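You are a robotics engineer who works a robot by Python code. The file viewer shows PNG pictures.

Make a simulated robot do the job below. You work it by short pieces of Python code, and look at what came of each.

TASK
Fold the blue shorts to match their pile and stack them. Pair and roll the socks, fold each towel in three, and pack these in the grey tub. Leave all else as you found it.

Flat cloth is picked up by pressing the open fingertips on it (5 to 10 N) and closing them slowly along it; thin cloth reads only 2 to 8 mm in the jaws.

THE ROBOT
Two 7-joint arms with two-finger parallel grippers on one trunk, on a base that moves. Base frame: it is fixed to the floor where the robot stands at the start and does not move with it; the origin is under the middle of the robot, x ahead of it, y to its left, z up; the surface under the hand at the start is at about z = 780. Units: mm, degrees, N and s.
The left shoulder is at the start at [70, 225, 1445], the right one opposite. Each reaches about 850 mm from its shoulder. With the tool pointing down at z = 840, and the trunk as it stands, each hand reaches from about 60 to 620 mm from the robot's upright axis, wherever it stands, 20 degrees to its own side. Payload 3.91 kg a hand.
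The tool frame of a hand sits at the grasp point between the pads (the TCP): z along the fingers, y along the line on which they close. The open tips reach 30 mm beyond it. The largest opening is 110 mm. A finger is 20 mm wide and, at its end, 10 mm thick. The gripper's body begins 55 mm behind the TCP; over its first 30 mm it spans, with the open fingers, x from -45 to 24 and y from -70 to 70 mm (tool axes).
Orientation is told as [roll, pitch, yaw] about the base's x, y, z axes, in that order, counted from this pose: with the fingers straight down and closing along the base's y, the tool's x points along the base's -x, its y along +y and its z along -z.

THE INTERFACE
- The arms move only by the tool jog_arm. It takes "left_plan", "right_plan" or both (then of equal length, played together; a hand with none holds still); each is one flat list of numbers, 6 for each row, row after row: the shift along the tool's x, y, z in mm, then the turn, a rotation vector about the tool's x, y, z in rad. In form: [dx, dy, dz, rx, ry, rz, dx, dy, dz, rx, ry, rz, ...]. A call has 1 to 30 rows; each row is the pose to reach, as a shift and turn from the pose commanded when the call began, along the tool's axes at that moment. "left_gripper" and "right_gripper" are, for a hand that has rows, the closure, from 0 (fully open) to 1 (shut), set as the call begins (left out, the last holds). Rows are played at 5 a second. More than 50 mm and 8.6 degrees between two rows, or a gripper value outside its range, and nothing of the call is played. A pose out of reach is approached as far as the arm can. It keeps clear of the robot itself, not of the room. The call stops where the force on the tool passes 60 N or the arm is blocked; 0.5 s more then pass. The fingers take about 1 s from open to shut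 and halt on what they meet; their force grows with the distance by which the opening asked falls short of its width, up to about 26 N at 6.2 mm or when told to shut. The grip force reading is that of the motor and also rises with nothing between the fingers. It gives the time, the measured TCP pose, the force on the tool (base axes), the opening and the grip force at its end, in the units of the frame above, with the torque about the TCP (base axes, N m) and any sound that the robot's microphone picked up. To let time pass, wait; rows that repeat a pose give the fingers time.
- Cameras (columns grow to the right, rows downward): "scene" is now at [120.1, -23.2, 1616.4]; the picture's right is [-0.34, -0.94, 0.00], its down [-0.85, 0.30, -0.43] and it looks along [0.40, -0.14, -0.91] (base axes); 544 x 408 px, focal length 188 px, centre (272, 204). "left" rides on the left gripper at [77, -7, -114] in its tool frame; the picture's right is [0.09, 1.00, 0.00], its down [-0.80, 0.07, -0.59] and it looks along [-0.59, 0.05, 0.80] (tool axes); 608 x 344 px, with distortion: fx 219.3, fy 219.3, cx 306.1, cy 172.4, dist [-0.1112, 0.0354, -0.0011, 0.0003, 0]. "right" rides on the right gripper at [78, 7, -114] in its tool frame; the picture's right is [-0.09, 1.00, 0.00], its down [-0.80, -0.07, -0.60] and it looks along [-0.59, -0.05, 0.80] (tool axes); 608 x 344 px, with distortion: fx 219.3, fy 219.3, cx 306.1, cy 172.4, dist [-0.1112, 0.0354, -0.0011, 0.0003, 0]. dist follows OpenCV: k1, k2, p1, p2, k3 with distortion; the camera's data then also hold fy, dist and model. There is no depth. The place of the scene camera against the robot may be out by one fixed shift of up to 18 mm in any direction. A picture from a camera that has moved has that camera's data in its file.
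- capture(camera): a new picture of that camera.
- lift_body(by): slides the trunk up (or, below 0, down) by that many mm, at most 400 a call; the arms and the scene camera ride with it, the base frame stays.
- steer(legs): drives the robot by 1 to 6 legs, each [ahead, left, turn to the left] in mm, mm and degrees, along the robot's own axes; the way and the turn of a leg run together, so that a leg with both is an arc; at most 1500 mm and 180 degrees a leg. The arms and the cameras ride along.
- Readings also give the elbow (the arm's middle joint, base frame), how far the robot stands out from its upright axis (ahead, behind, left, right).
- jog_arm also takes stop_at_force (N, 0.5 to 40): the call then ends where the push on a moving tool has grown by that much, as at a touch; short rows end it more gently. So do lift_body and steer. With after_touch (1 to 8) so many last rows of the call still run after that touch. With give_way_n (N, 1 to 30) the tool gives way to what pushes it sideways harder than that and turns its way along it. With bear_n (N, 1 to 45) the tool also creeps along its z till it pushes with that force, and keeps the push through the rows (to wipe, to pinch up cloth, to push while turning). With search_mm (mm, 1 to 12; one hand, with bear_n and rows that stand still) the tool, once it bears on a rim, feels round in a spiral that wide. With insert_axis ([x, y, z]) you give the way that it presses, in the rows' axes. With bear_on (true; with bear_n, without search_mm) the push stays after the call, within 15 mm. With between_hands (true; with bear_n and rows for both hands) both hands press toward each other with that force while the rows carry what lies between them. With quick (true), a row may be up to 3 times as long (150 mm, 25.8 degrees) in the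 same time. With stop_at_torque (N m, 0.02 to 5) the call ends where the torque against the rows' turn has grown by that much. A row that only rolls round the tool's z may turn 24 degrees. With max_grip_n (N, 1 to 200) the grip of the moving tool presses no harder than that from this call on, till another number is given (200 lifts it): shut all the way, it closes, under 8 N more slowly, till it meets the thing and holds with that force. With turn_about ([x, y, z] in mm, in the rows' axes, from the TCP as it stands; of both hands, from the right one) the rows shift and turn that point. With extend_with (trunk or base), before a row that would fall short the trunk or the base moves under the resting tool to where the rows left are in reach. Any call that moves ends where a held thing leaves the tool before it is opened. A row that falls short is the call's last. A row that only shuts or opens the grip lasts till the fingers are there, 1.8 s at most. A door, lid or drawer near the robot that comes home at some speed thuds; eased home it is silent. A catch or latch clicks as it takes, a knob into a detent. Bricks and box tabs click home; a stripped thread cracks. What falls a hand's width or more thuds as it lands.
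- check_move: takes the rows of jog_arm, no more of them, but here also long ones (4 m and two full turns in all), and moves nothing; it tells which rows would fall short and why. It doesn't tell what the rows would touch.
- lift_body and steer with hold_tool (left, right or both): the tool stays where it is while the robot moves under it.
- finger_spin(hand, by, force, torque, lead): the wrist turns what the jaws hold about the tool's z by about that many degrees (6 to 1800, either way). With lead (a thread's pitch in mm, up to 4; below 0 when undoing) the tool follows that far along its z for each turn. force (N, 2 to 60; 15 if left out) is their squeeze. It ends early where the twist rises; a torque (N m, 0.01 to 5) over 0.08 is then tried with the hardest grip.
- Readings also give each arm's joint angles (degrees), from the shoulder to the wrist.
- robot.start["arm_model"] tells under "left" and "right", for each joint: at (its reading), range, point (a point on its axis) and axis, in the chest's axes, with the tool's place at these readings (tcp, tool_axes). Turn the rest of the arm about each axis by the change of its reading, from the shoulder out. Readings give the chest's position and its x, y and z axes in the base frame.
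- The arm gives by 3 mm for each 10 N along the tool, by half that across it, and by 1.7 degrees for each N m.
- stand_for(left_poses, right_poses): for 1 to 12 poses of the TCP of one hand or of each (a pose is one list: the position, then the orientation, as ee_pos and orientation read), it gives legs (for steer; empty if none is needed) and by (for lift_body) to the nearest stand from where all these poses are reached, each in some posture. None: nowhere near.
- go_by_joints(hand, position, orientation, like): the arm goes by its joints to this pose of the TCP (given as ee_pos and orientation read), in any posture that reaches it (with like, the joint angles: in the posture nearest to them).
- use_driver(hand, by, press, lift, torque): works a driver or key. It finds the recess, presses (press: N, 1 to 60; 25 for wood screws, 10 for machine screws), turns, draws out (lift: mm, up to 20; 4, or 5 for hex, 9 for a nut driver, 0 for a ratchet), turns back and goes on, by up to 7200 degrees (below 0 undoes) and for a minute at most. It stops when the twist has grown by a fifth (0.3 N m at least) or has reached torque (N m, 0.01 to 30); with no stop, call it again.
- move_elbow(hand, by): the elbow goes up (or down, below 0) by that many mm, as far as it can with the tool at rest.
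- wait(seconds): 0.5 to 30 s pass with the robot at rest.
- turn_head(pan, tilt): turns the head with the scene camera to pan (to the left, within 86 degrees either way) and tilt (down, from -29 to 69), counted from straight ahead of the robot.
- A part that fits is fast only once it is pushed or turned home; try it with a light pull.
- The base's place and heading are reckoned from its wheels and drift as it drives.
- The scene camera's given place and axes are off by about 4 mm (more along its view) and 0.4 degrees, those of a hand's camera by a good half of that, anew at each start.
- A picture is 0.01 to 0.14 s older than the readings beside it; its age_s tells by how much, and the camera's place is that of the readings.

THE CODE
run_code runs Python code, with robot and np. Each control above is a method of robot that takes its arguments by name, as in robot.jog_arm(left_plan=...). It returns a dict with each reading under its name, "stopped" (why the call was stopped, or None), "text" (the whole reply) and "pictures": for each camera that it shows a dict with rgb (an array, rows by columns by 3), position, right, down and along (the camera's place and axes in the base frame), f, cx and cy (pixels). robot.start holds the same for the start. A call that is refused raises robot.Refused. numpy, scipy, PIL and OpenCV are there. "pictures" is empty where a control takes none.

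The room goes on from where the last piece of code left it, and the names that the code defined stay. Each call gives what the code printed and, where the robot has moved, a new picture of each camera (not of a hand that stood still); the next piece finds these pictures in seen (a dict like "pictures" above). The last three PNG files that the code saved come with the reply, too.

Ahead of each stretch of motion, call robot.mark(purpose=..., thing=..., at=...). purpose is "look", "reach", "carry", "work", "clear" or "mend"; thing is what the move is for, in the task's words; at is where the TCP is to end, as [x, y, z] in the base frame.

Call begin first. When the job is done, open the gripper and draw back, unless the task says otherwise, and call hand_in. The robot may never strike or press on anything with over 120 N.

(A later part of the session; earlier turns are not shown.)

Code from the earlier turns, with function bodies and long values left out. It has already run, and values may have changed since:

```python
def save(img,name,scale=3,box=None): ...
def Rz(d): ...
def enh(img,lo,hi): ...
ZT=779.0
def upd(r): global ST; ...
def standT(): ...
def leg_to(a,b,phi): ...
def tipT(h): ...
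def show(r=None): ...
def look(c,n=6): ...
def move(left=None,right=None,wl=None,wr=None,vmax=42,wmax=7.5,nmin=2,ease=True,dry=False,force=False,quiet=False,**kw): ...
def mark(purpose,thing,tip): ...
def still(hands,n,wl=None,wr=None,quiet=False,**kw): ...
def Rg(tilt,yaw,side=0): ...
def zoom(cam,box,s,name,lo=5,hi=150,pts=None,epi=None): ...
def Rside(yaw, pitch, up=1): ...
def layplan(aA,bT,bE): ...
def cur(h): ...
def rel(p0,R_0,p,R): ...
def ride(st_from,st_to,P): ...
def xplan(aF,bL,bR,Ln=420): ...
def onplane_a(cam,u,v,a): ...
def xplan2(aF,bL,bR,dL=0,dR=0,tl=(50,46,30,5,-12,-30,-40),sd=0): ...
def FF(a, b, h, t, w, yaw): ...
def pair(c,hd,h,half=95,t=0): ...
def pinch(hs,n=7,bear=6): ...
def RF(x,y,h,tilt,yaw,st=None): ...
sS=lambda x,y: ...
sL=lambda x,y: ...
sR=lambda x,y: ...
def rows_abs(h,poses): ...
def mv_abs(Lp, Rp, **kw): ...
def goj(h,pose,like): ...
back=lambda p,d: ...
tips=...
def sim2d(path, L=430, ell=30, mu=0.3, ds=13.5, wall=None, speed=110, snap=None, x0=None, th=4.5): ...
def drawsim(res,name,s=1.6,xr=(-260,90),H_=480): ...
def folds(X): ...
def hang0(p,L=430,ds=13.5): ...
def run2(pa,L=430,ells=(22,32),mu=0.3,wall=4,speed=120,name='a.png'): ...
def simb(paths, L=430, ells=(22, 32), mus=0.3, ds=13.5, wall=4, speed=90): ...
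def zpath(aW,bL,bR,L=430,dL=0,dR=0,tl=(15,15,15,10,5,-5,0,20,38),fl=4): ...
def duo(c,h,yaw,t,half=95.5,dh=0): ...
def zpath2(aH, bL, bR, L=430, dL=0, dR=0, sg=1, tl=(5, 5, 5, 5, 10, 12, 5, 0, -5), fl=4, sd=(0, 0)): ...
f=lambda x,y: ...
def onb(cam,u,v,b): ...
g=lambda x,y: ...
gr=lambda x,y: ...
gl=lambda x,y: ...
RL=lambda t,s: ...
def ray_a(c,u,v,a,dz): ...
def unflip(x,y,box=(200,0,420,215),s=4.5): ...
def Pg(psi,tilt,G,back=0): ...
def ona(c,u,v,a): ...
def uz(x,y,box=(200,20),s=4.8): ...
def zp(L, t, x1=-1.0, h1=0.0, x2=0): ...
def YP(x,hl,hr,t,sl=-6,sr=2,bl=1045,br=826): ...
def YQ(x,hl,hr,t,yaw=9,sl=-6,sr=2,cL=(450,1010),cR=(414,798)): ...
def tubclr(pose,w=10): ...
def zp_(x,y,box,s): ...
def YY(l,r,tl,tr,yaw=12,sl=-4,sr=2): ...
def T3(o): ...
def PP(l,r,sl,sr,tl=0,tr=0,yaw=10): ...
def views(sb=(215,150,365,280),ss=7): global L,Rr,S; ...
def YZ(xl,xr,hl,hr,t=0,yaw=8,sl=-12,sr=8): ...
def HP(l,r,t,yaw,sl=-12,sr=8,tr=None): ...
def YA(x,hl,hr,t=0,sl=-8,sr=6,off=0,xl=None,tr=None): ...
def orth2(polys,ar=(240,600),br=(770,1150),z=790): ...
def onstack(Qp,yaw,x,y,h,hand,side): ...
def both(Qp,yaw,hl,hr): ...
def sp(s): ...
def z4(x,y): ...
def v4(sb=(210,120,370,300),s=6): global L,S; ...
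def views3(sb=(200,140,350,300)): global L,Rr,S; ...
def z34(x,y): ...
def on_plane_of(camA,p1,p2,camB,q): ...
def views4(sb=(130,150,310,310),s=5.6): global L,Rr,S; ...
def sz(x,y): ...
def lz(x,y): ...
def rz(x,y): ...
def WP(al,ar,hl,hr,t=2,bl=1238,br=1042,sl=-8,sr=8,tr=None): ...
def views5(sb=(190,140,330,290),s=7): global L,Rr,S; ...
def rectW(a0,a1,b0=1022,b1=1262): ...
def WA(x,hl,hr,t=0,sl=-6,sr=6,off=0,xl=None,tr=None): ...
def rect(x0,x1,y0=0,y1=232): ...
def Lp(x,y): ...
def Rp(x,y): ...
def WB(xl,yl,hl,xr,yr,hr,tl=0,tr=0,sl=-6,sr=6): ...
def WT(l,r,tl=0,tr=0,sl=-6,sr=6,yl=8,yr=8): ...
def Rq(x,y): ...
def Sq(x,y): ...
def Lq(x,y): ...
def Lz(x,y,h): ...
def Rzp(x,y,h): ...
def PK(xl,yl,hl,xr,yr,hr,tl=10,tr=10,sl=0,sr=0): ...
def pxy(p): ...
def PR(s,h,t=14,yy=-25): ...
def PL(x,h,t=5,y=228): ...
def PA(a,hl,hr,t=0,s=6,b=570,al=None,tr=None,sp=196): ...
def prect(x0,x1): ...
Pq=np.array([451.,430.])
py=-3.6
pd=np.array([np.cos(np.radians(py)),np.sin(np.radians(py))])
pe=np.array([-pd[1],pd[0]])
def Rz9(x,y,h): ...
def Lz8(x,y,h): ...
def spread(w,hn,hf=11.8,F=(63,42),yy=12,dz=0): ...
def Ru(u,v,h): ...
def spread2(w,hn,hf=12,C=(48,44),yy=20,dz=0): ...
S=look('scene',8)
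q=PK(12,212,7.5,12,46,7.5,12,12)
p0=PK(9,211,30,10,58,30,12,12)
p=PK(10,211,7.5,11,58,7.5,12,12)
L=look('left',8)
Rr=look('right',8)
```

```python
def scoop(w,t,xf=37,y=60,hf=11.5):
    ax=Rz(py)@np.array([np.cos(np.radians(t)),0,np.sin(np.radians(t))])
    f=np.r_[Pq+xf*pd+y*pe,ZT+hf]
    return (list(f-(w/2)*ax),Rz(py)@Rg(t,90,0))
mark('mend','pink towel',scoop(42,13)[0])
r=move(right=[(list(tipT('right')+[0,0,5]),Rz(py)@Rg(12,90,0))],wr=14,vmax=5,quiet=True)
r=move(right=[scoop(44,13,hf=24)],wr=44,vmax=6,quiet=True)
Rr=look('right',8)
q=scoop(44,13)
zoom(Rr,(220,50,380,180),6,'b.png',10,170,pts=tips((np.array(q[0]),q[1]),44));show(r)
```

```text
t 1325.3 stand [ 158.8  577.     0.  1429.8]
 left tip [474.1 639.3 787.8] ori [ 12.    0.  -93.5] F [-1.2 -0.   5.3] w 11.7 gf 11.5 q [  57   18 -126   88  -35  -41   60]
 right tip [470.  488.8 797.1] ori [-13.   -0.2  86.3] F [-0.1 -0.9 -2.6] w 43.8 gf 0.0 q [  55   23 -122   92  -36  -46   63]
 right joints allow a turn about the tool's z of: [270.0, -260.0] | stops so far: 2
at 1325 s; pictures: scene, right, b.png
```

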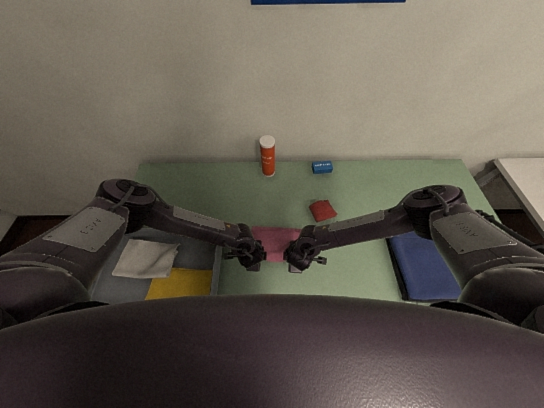

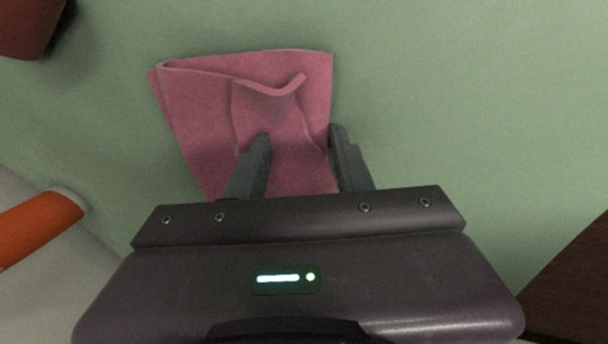

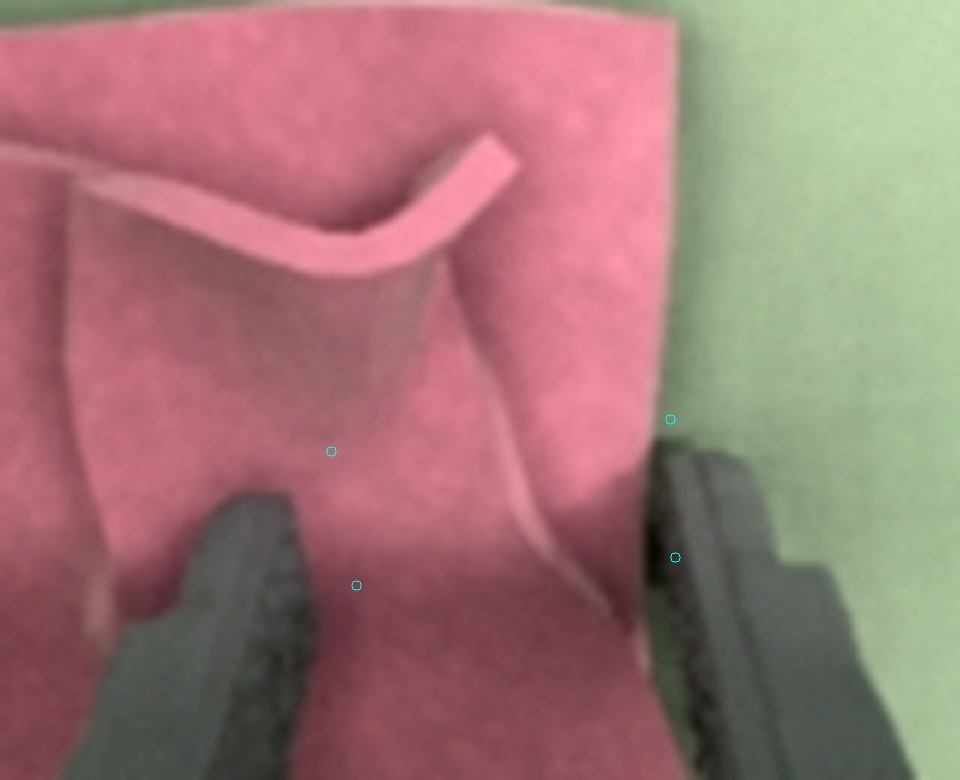

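```python
r=move(right=[scoop(44,13)],vmax=8)
Rr=look('right',4);ims=[enh(Rr['rgb'],10,170)[60:190,210:400]]
for w,t in ((34,16.5),(25,21),(18,26)):
    r=move(right=[scoop(w,t)],wr=w,nmin=1,vmax=30,ease=False)
    Rr=look('right',4);ims.append(enh(Rr['rgb'],10,170)[60:190,210:400])
save(np.vstack([np.hstack(ims[:2]),np.hstack(ims[2:])]),'a.png',4)
```

```text
t 1326.6 stand [ 158.8  577.     0.  1429.8]
 left tip [474.1 639.4 787.4] ori [ 12.1  -0.1 -93.5] F [-1.8 -1.5  7.1] w 11.7 gf 12.8 q [  57   18 -126   88  -35  -41   60]
 right tip [470.1 489.3 787.3] ori [-13.1   0.2  86.2] F [ 3.  -0.1  2.7] w 43.8 gf 0.0 q [  54   22 -122   90  -35  -45   62]
 right joints allow a turn about the tool's z of: [270.0, -260.0] | stops so far: 2
t 1327.6 stand [ 158.7  577.     0.  1429.8]
 left tip [473.9 639.4 787.4] ori [ 12.2  -0.1 -93.5] F [-1.6 -1.8  6.2] w 11.4 gf 12.5 q [  57   18 -126   88  -35  -40   60]
 right tip [472.3 488.4 787.2] ori [-15.8  -0.1  86.7] F [-3.   0.3 11.4] w 33.0 gf 1.7 q [  54   22 -124   90  -31  -48   60]
 right joints allow a turn about the tool's z of: [270.0, -260.0] | stops so far: 2
t 1328.8 stand [ 158.8  577.     0.  1429.8]
 left tip [474.9 639.2 787.9] ori [ 12.2   0.1 -93.6] F [ 0.2 -0.8  2.5] w 6.4 gf 9.2 q [  57   18 -126   88  -35  -40   60]
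 right tip [477.3 487.5 788.1] ori [-20.8   0.2  86.6] F [-8.6 -4.1 16. ] w 25.3 gf 2.6 q [  54   21 -127   91  -26  -53   59]
 right joints allow a turn about the tool's z of: [260.0, -260.0] | stops so far: 2
t 1330.0 stand [ 158.8  577.     0.  1429.8]
 left tip [473.9 639.  787.9] ori [ 12.3  -0.1 -93.9] F [ 1.2 -0.7  3.4] w 5.7 gf 12.7 q [  57   18 -126   88  -35  -40   60]
 right tip [480.2 487.4 788.3] ori [-25.4   0.2  86.6] F [-15.   -4.3  21.3] w 18.7 gf 3.3 q [  54   20 -131   90  -20  -57   58]
 right joints allow a turn about the tool's z of: [260.0, -260.0] | stops so far: 2
at 1330 s; pictures: scene, right, left, a.png
```

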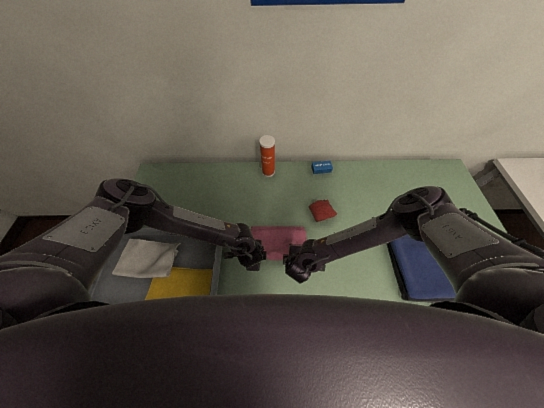

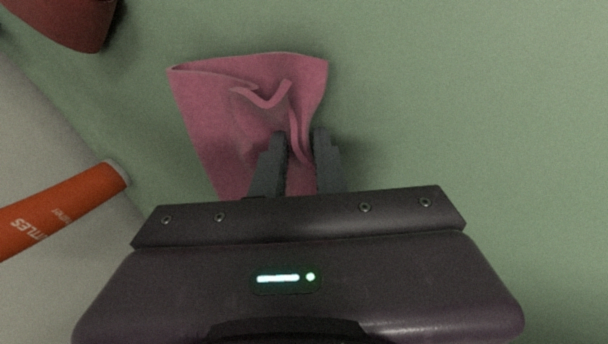

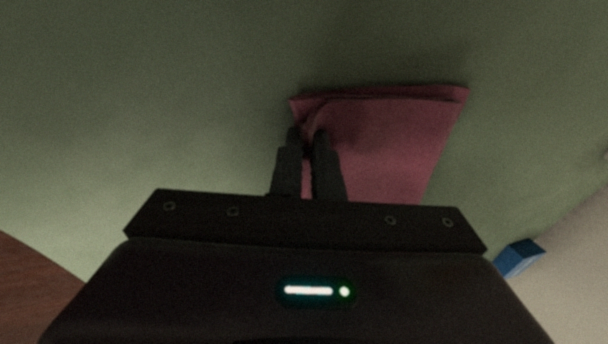

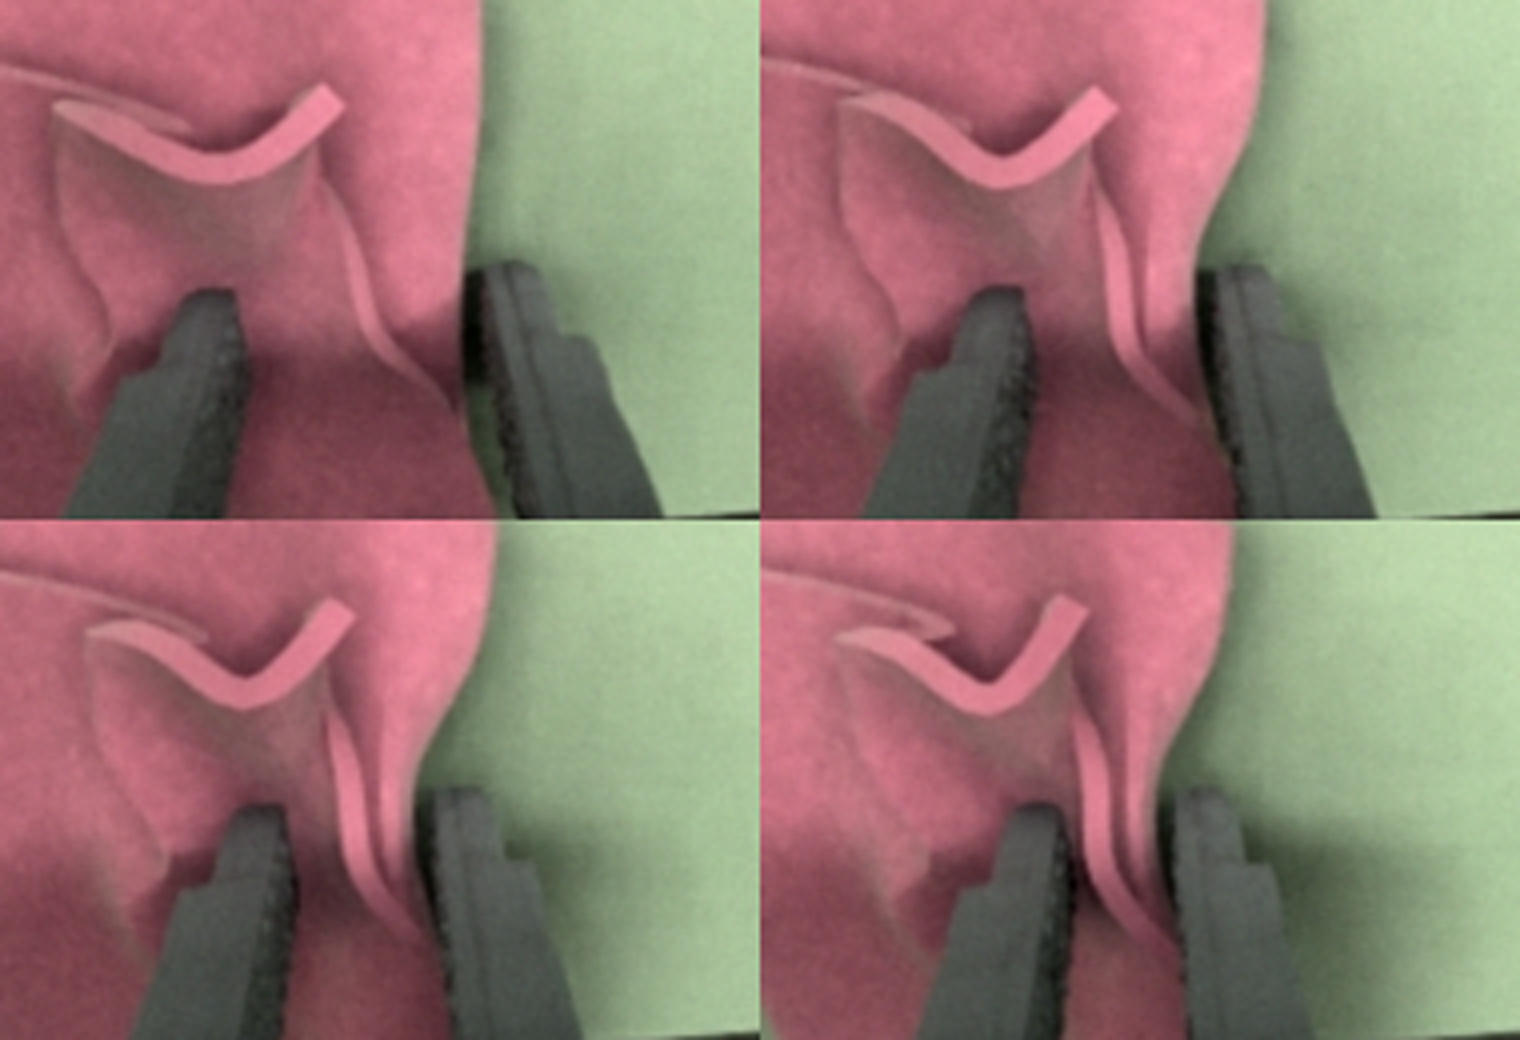

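```python
r=move(right=[scoop(12,26,xf=35,hf=12.5)],wr=0,nmin=4,vmax=30,max_grip_n=16)
def scoopL(w,t,xf=33,y=213,hf=11.5):
    ax=Rz(py)@np.array([np.cos(np.radians(t)),0,np.sin(np.radians(t))])
    f=np.r_[Pq+xf*pd+y*pe,ZT+hf]
    return (list(f-(w/2)*ax),Rz(py)@Rg(t,-90,0))
r=move(left=[(list(tipT('left')+[0,0,5]),Rz(py)@Rg(12,-90,0))],wl=14,vmax=5,quiet=True)
r=move(left=[scoopL(44,13,hf=24)],wl=44,vmax=6)
L=look('left',8);Rr=look('right',8)
q=scoopL(44,13)
zoom(L,(240,60,400,190),6,'a.png',5,120,pts=tips((np.array(q[0]),q[1]),44))
zoom(Rr,(220,50,380,180),6,'b.png',10,170)
```

```text
t 1331.1 stand [ 158.9  577.     0.  1429.8]
 left tip [474.4 639.  787.8] ori [ 12.2  -0.1 -93.9] F [ 0.6 -2.1  4.7] w 5.7 gf 12.7 q [  57   18 -126   88  -35  -40   60]
 right tip [490.2 489.4 787.2] ori [-27.6  -0.1  86. ] F [-6.3 -2.1 13.3] w 10.8 gf 14.0 q [  54   19 -132   89  -18  -58   58]
 right joints allow a turn about the tool's z of: [260.0, -260.0] | stops so far: 2
t 1333.4 stand [ 158.8  577.     0.  1429.8]
 left tip [476.7 642.6 797.6] ori [ 12.8  -0.2 -93.5] F [ 1.8 -1.7 -3.1] w 43.8 gf 0.0 q [  58   19 -126   90  -35  -42   60]
 right tip [490.2 489.4 787.2] ori [-27.6  -0.1  86. ] F [-5.8 -2.4 13.1] w 10.8 gf 14.3 q [  54   19 -132   89  -18  -59   58]
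 left joints allow a turn about the tool's z of: [250.0, -270.0] | stops so far: 2
at 1333 s; pictures: scene, right, left, a.png, b.png
```

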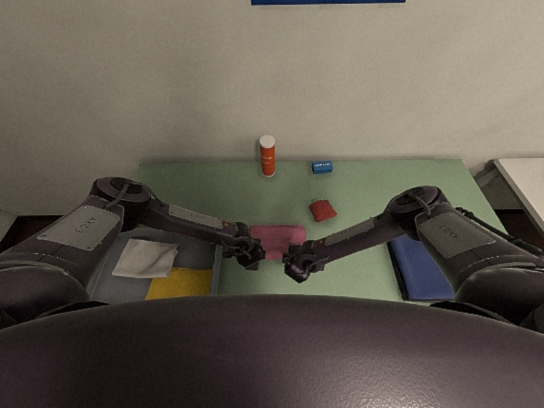

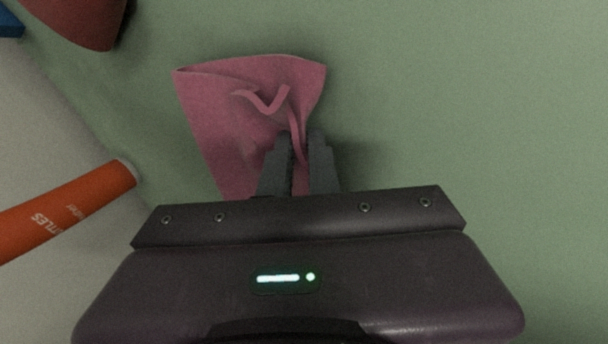

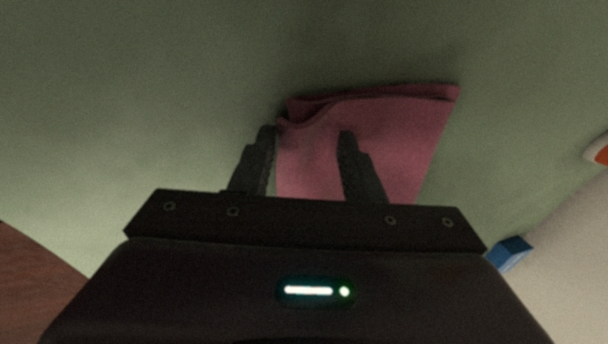

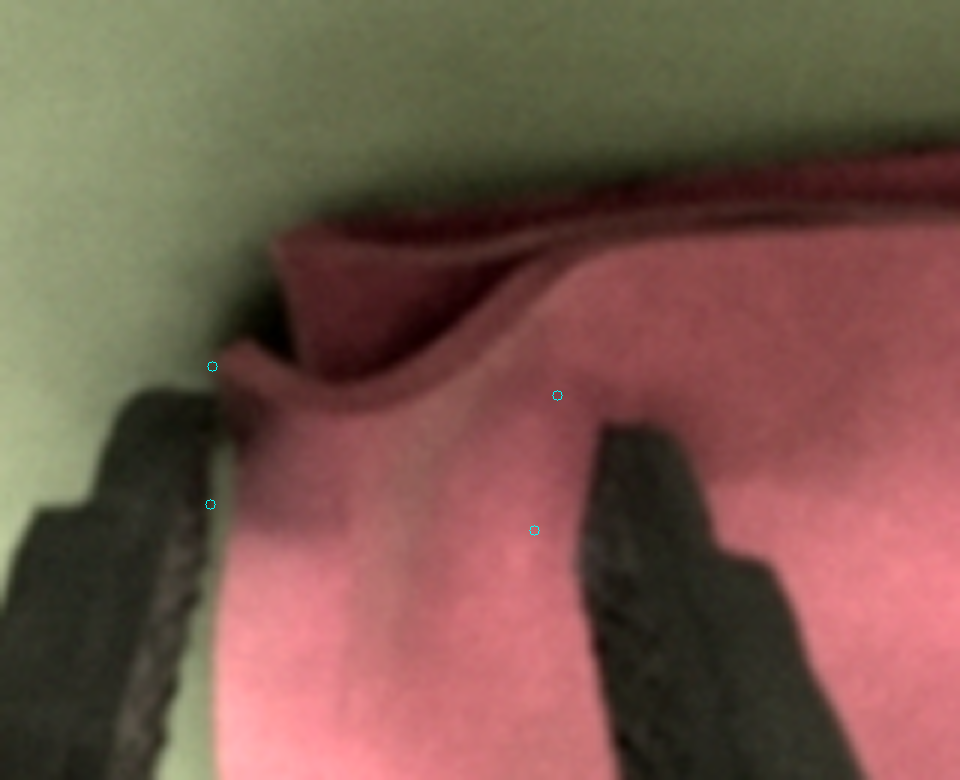

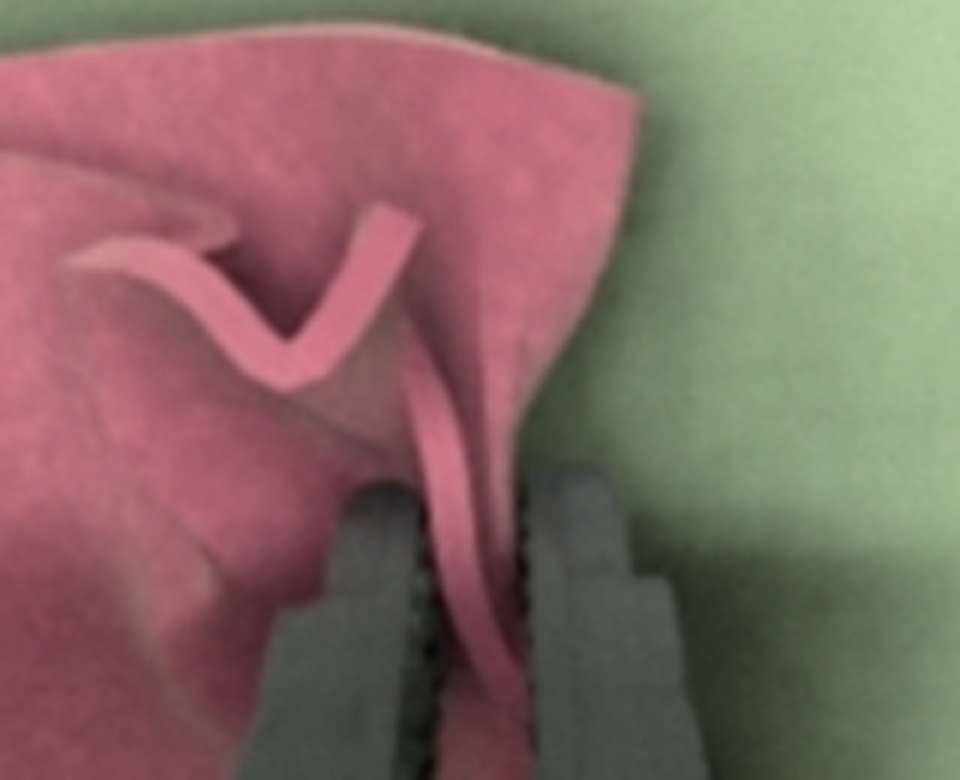

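```python
mark('mend','pink towel',scoopL(12,25,xf=37)[0])
r=move(left=[scoopL(50,11.5,xf=38)],wl=50,vmax=7)
L=look('left',4);ims=[enh(L['rgb'],5,120)[60:190,220:410]]
for w,t in ((38,14.5),(27,19),(19,24)):
    r=move(left=[scoopL(w,t,xf=38,hf=11.8)],wl=w,nmin=1,vmax=30,ease=False)
    L=look('left',4);ims.append(enh(L['rgb'],5,120)[60:190,220:410])
save(np.vstack([np.hstack(ims[:2]),np.hstack(ims[2:])]),'a.png',4)
```

```text
t 1334.3 stand [ 158.8  577.     0.  1430. ]
 left tip [476.6 642.  787. ] ori [ 11.3   0.2 -93.5] F [-1.6 -0.9  5.2] w 49.7 gf 0.0 q [  57   18 -125   87  -36  -39   60]
 right tip [490.2 489.4 787.2] ori [-27.7  -0.1  86. ] F [-5.2 -2.1 12.5] w 10.8 gf 14.1 q [  54   19 -132   89  -17  -59   58]
 left joints allow a turn about the tool's z of: [250.0, -270.0] | stops so far: 2
t 1335.4 stand [ 158.8  577.     0.  1429.8]
 left tip [483.3 641.  787.1] ori [ 14.3   0.2 -93.9] F [-0.4  0.9  4. ] w 37.0 gf 0.2 q [  57   18 -127   88  -33  -42   58]
 right tip [490.2 489.4 787.1] ori [-27.3  -0.1  86. ] F [-6.2 -4.1 13.7] w 10.8 gf 13.7 q [  54   19 -132   89  -18  -58   58]
 left joints allow a turn about the tool's z of: [250.0, -270.0] | stops so far: 2
t 1336.4 stand [ 158.7  577.     0.  1430.3]
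 left tip [485.4 640.9 787.7] ori [ 18.5   0.  -93.5] F [-9.2  0.7 11.2] w 27.5 gf 4.4 q [  55   19 -127   88  -28  -47   55]
 right tip [491.2 489.6 787.2] ori [-27.4  -0.2  85.8] F [-4.8 -1.4 11.3] w 10.6 gf 14.1 q [  54   19 -132   89  -18  -58   58]
 left joints allow a turn about the tool's z of: [250.0, -270.0] | stops so far: 2
t 1337.4 stand [ 158.9  576.9    0.  1430.5]
 left tip [495.5 641.3 788.2] ori [ 24.1   0.2 -93.6] F [-8.   2.1 13.1] w 19.8 gf 3.6 q [  55   19 -130   88  -20  -52   51]
 right tip [491.1 489.6 787.2] ori [-27.8  -0.1  85.7] F [-5.1 -2.5 12.1] w 10.6 gf 14.3 q [  54   19 -132   89  -17  -58   58]
 left joints allow a turn about the tool's z of: [250.0, -270.0] | stops so far: 2
at 1337 s; pictures: scene, left, a.png
```

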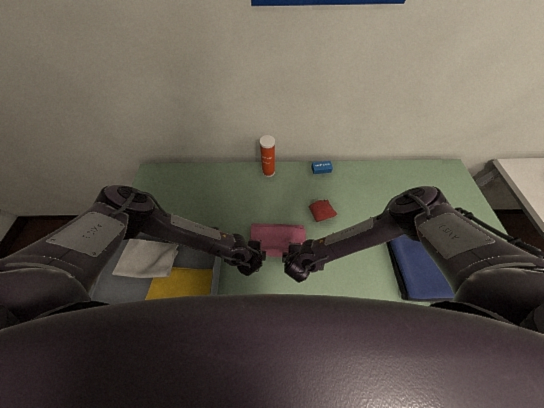

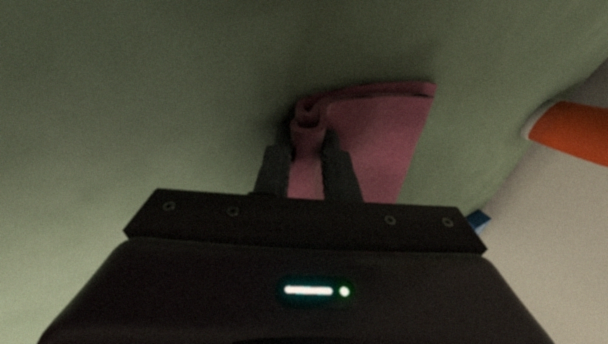

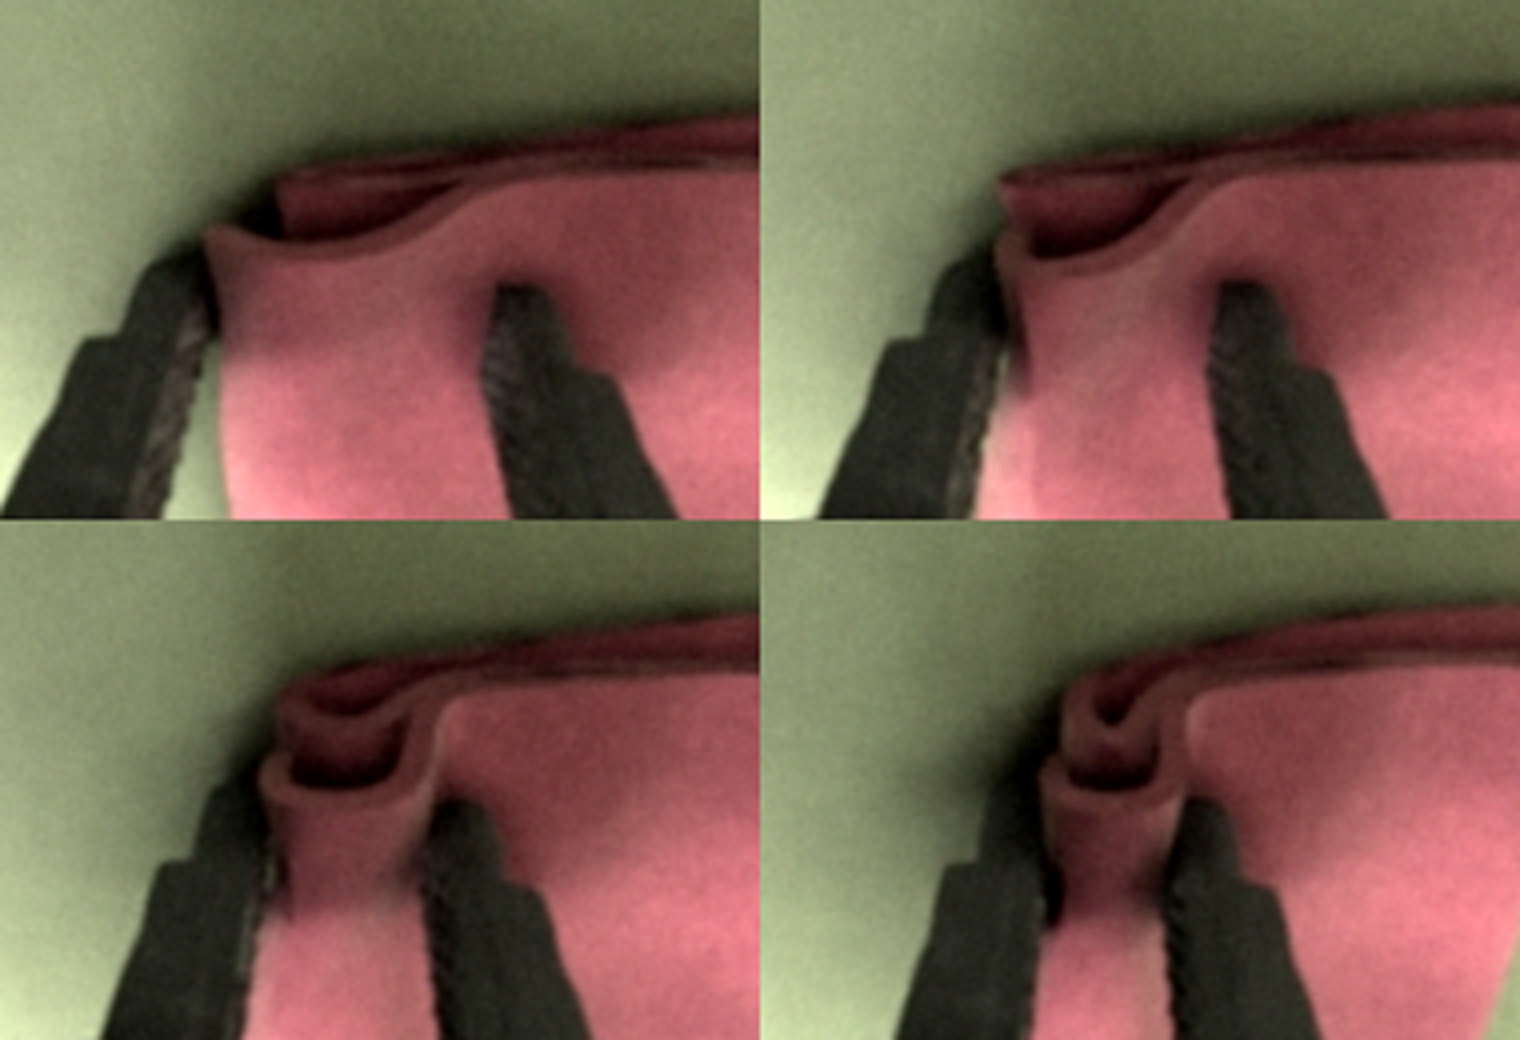

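```python
r=move(left=[scoopL(14,24,xf=36,hf=12.8)],wl=0,nmin=4,vmax=30,max_grip_n=16)
print(pxy(tipT('left')),pxy(tipT('right')))
yl=pxy(tipT('left'))[1];yr=pxy(tipT('right'))[1]
mark('carry','pink towel',PK(100,yl,190,100,yr,190)[0][0])
P=[PK(36,yl,34,40,yr,34,18,20),PK(62,yl,84,66,yr,84,8,8,-2,2)]
r=move(left=[p[0] for p in P],right=[p[1] for p in P],vmax=12)
views5(sb=(225,195,330,285),s=9)
save(np.hstack([enh(L['rgb'],5,130)[20:200,220:460],enh(Rr['rgb'],10,190)[20:200,150:390]]),'b.png',3.7)
```

```text
t 1338.6 stand [ 158.8  577.     0.  1430.5]
 left tip [498.3 639.8 787.6] ori [ 24.9  -0.4 -93.5] F [-1.5 -0.8  8.2] w 14.5 gf 14.5 q [  53   20 -128   88  -16  -53   46]
 right tip [491.2 489.8 787.1] ori [-27.7  -0.3  85.7] F [-5.9 -0.1 12.3] w 10.6 gf 14.8 q [  54   18 -133   89  -18  -58   60]
 left joints allow a turn about the tool's z of: [250.0, -270.0] | stops so far: 2
[ 34.1 212.3] [36.4 62.2]
t 1340.9 stand [ 158.8  577.     0.  1430.5]
 left tip [526.5 638.  859.1] ori [  7.9  -2.  -94. ] F [-0.7 -2.6 -2.8] w 10.6 gf 13.9 q [  57   27 -106   94  -52  -36   54]
 right tip [524.  486.8 858.7] ori [-7.9 -2.1 86.7] F [ 0.3  0.5 -2.5] w 7.3 gf 19.4 q [  61   29 -111   96  -50  -35   63]
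 left joints allow a turn about the tool's z of: [250.0, -280.0] | right joints allow a turn about the tool's z of: [280.0, -260.0] | stops so far: 2
at 1341 s; pictures: scene, right, left, a.png, b.png
```

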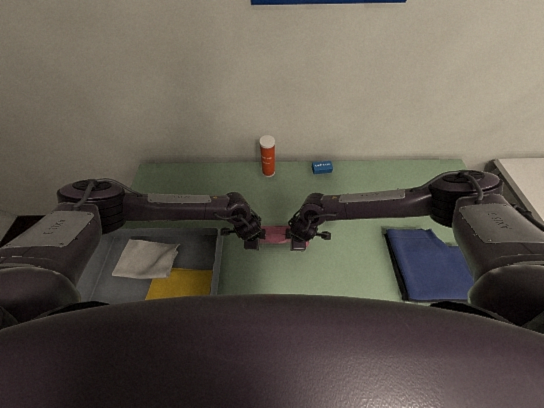

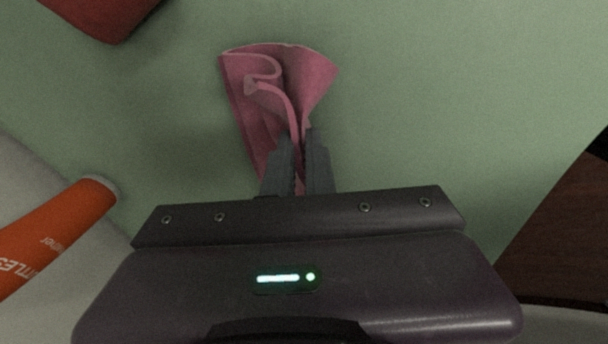

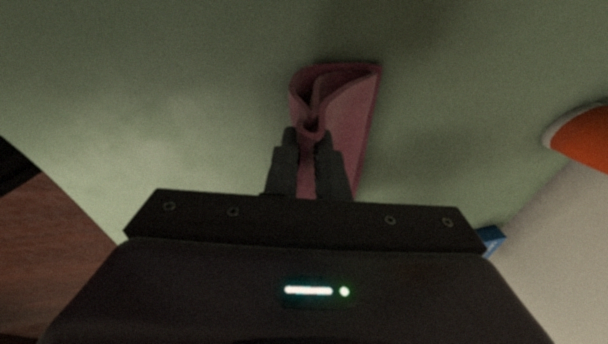

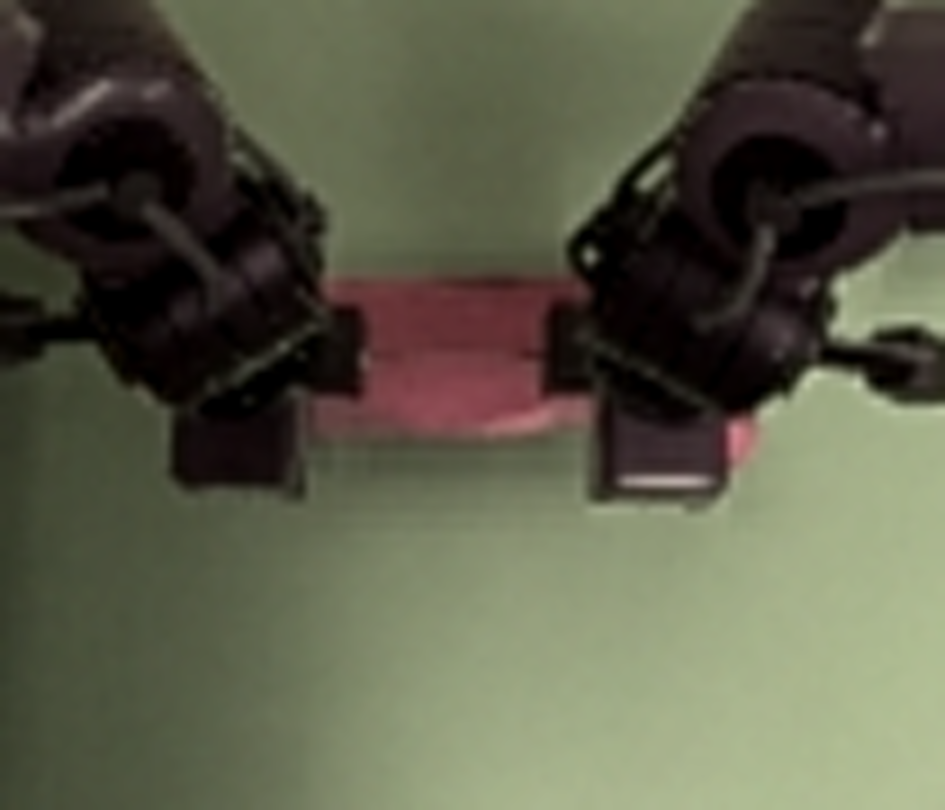

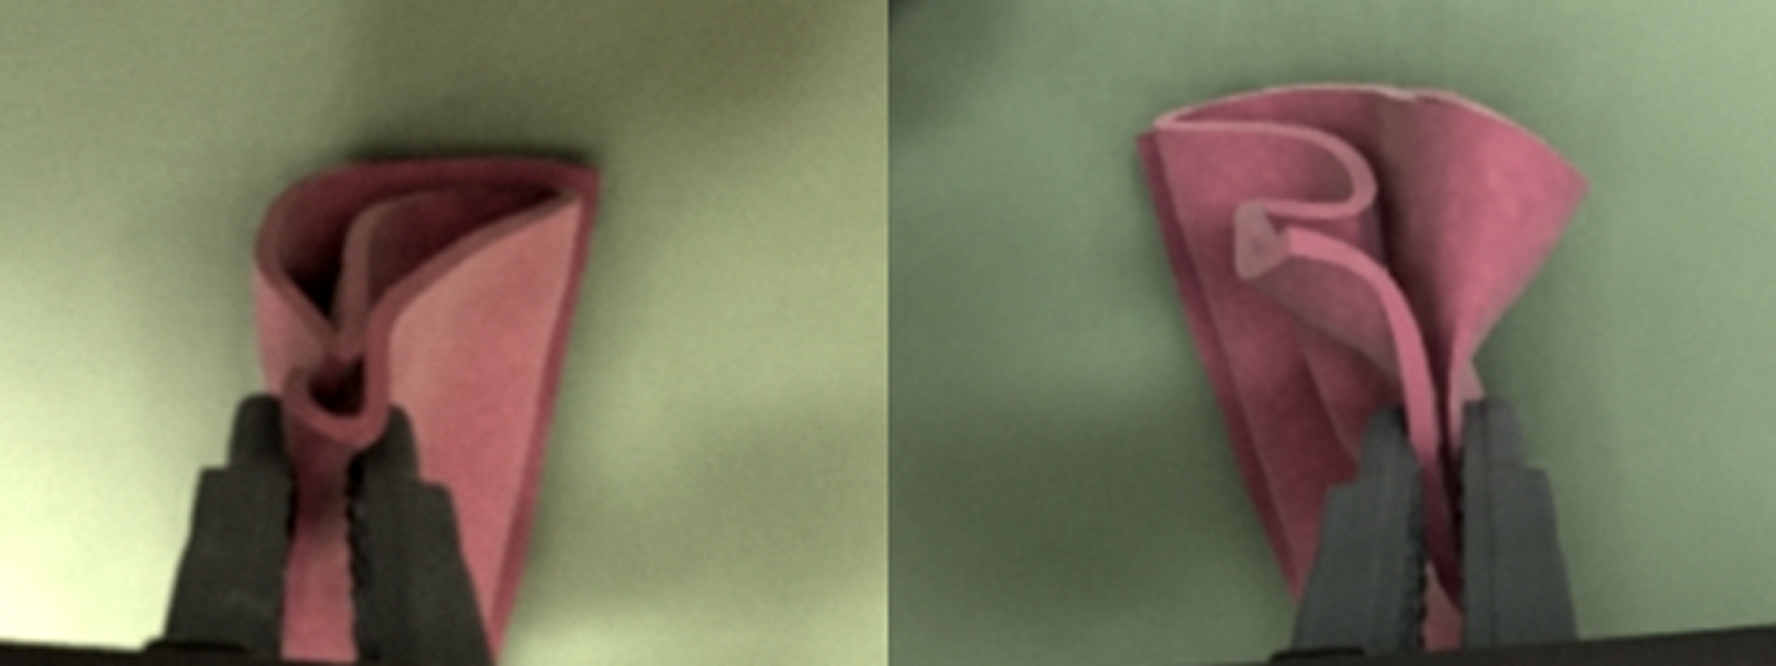

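```python
P=[PK(95,yl+2,150,97,yr-2,150,0,0,-4,4),PK(100,yl+3,255,100,yr-3,255,0,0,-7,7)]
r=move(left=[p[0] for p in P],right=[p[1] for p in P],vmax=20)
views5(sb=(225,175,330,265),s=9)
save(np.hstack([enh(L['rgb'],5,130)[0:200,190:430],enh(Rr['rgb'],10,190)[0:200,180:420]]),'b.png',3.7)
```

```text
t 1344.2 stand [ 158.8  577.     0.  1430. ]
 left tip [ 562.8  638.9 1034.4] ori [ -0.2  -6.8 -93.5] F [ 0.1 -2.6 -2.3] w 10.3 gf 13.5 q [ 80  33 -98 107 -73 -10  69]
 right tip [ 553.8  483.9 1033.7] ori [ 0.1 -6.7 86.4] F [ 2.2  0.3 -2.3] w 7.0 gf 19.3 q [ 78  38 -97 112 -73 -12  75]
 left joints allow a turn about the tool's z of: [260.0, -100.0] | right joints allow a turn about the tool's z of: [100.0, -260.0] | stops so far: 2
at 1345 s; pictures: scene, right, left, a.png, b.png
```

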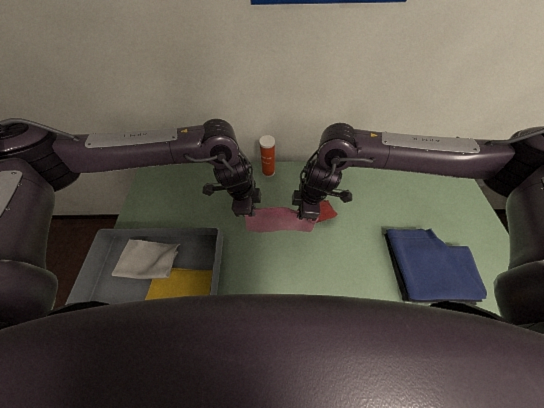

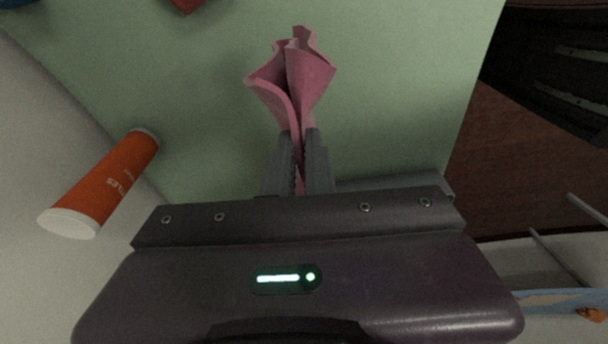

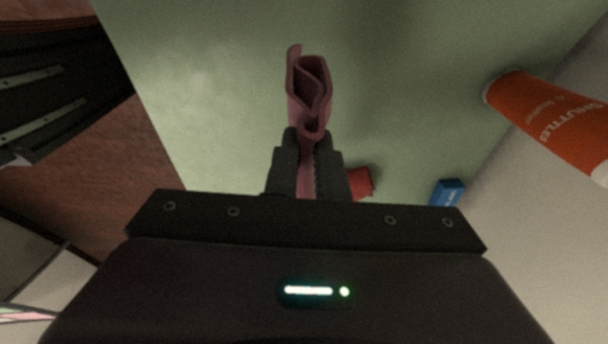

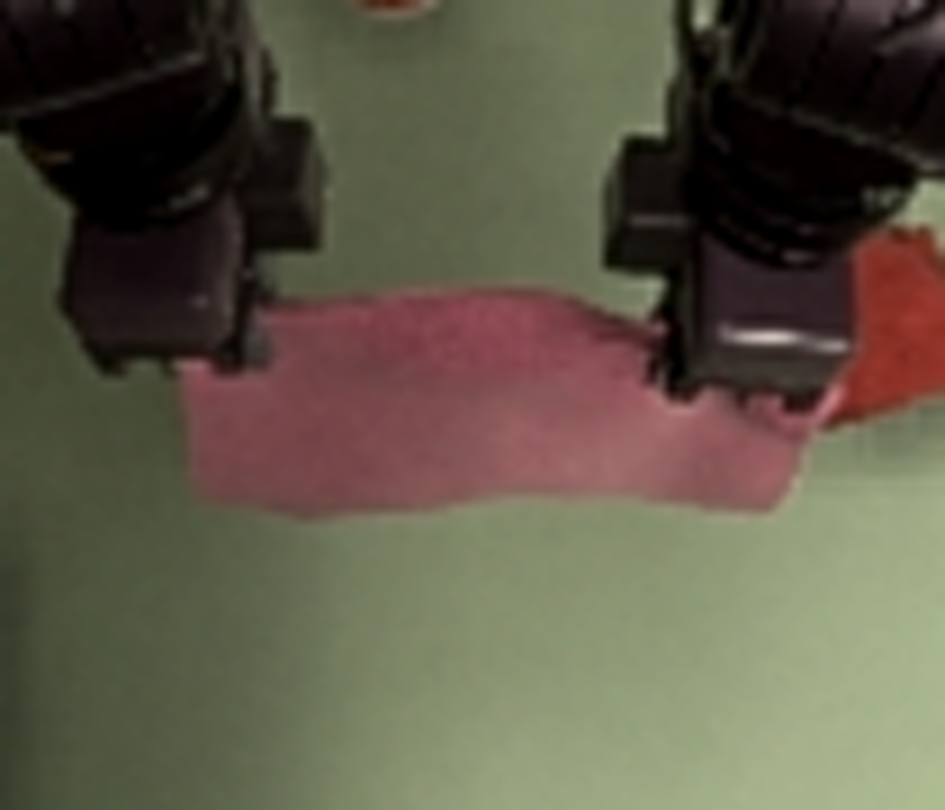

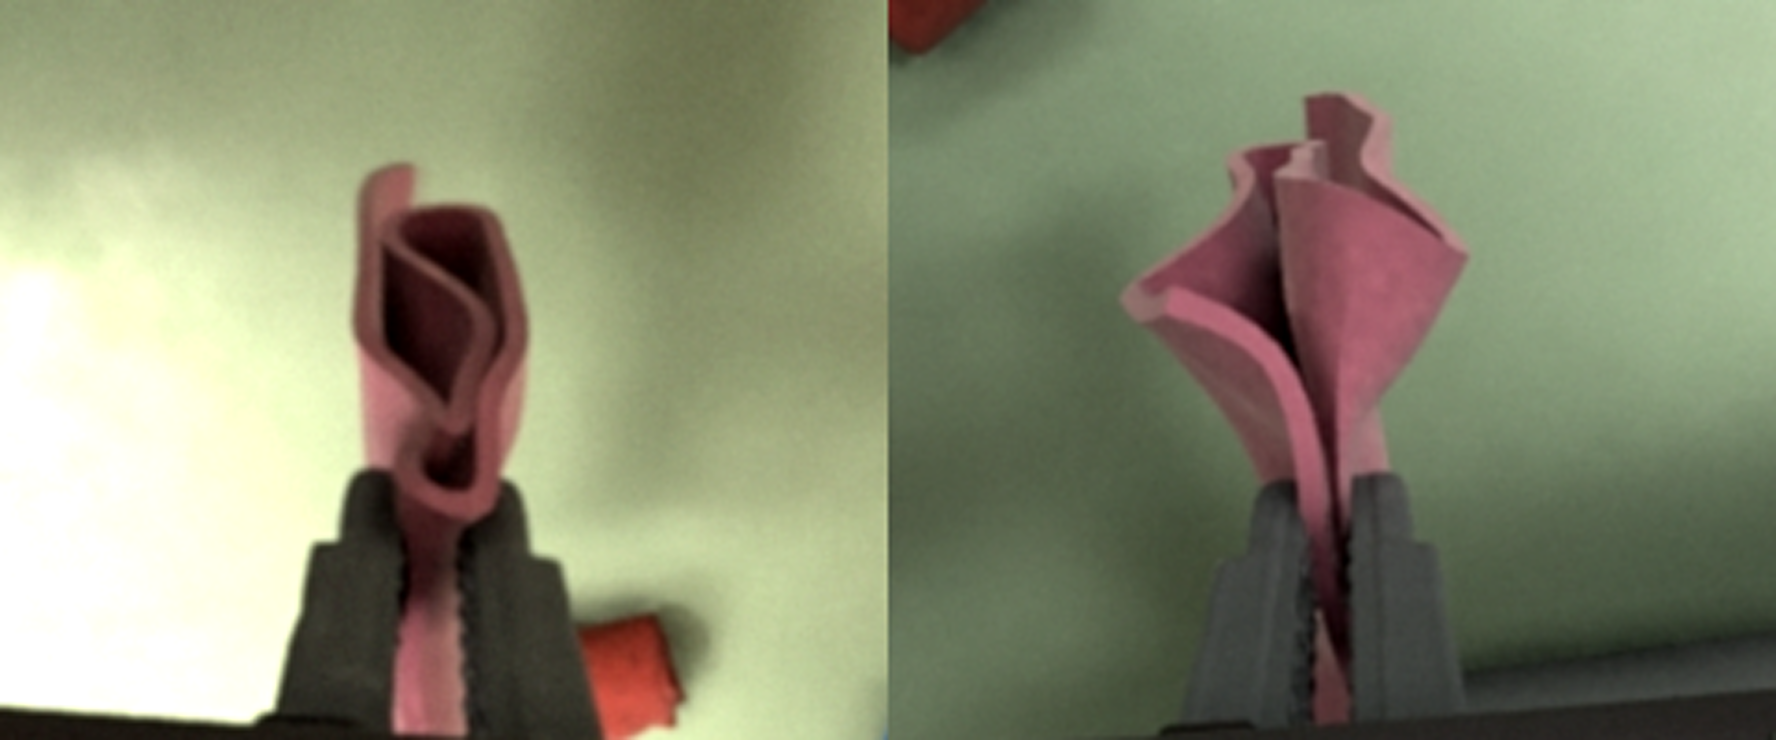

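```python
T3([(S,225+197/9-.5,175+497/9-.5),(L,190+412/3.7-.5,165/3.7-.5)])
T3([(S,225+775/9-.5,175+512/9-.5),(Rr,180+(1305-888)/3.7-.5,97/3.7-.5)])
st=standT()
p=PA(st[0]+415,285,285,0,7,b=st[1],sp=155.5)
mark('carry','pink towel',[435,1020,ZT+285])
r=move(left=[p[0]],right=[p[1]],vmax=16,quiet=True)
lg=leg_to(20,944,0);print(lg)
r=upd(robot.steer(legs=[lg]));show(r)
views5(sb=(190,180,350,300),s=6.5)
save(np.hstack([enh(L['rgb'],5,130)[0:200,190:430],enh(Rr['rgb'],10,190)[0:200,180:420]]),'b.png',3.7)
orth2([],ar=(240,620),br=(760,1260),z=797)
```

```text
[551. 675. 109.] [array([ 0.5, -0.5]), array([-1.6, -2. ])]
[549. 423. 107.] [array([-1.2, -1.3]), array([ 3.8, -5.4])]
[-138.77364527189627, 366.9837701008107, 0.0]
t 1349.7 stand [2.5700e+01 9.3340e+02 7.0000e-01 1.4299e+03]
 left tip [ 438.  1018.5 1064. ] ori [ -0.2  -7.2 -89.4] F [-1.3 -4.4 -3.9] w 10.3 gf 13.8 q [ 86  36 -99 110 -73  -5  73]
 right tip [ 439.   862.9 1064.6] ori [-0.1 -7.1 90.8] F [ 2.   0.4 -0.1] w 7.0 gf 19.3 q [  87   35 -101  110  -72   -5   74]
 stops so far: 2
at 1352 s; pictures: scene, right, left, a.png, b.png, c.png
```

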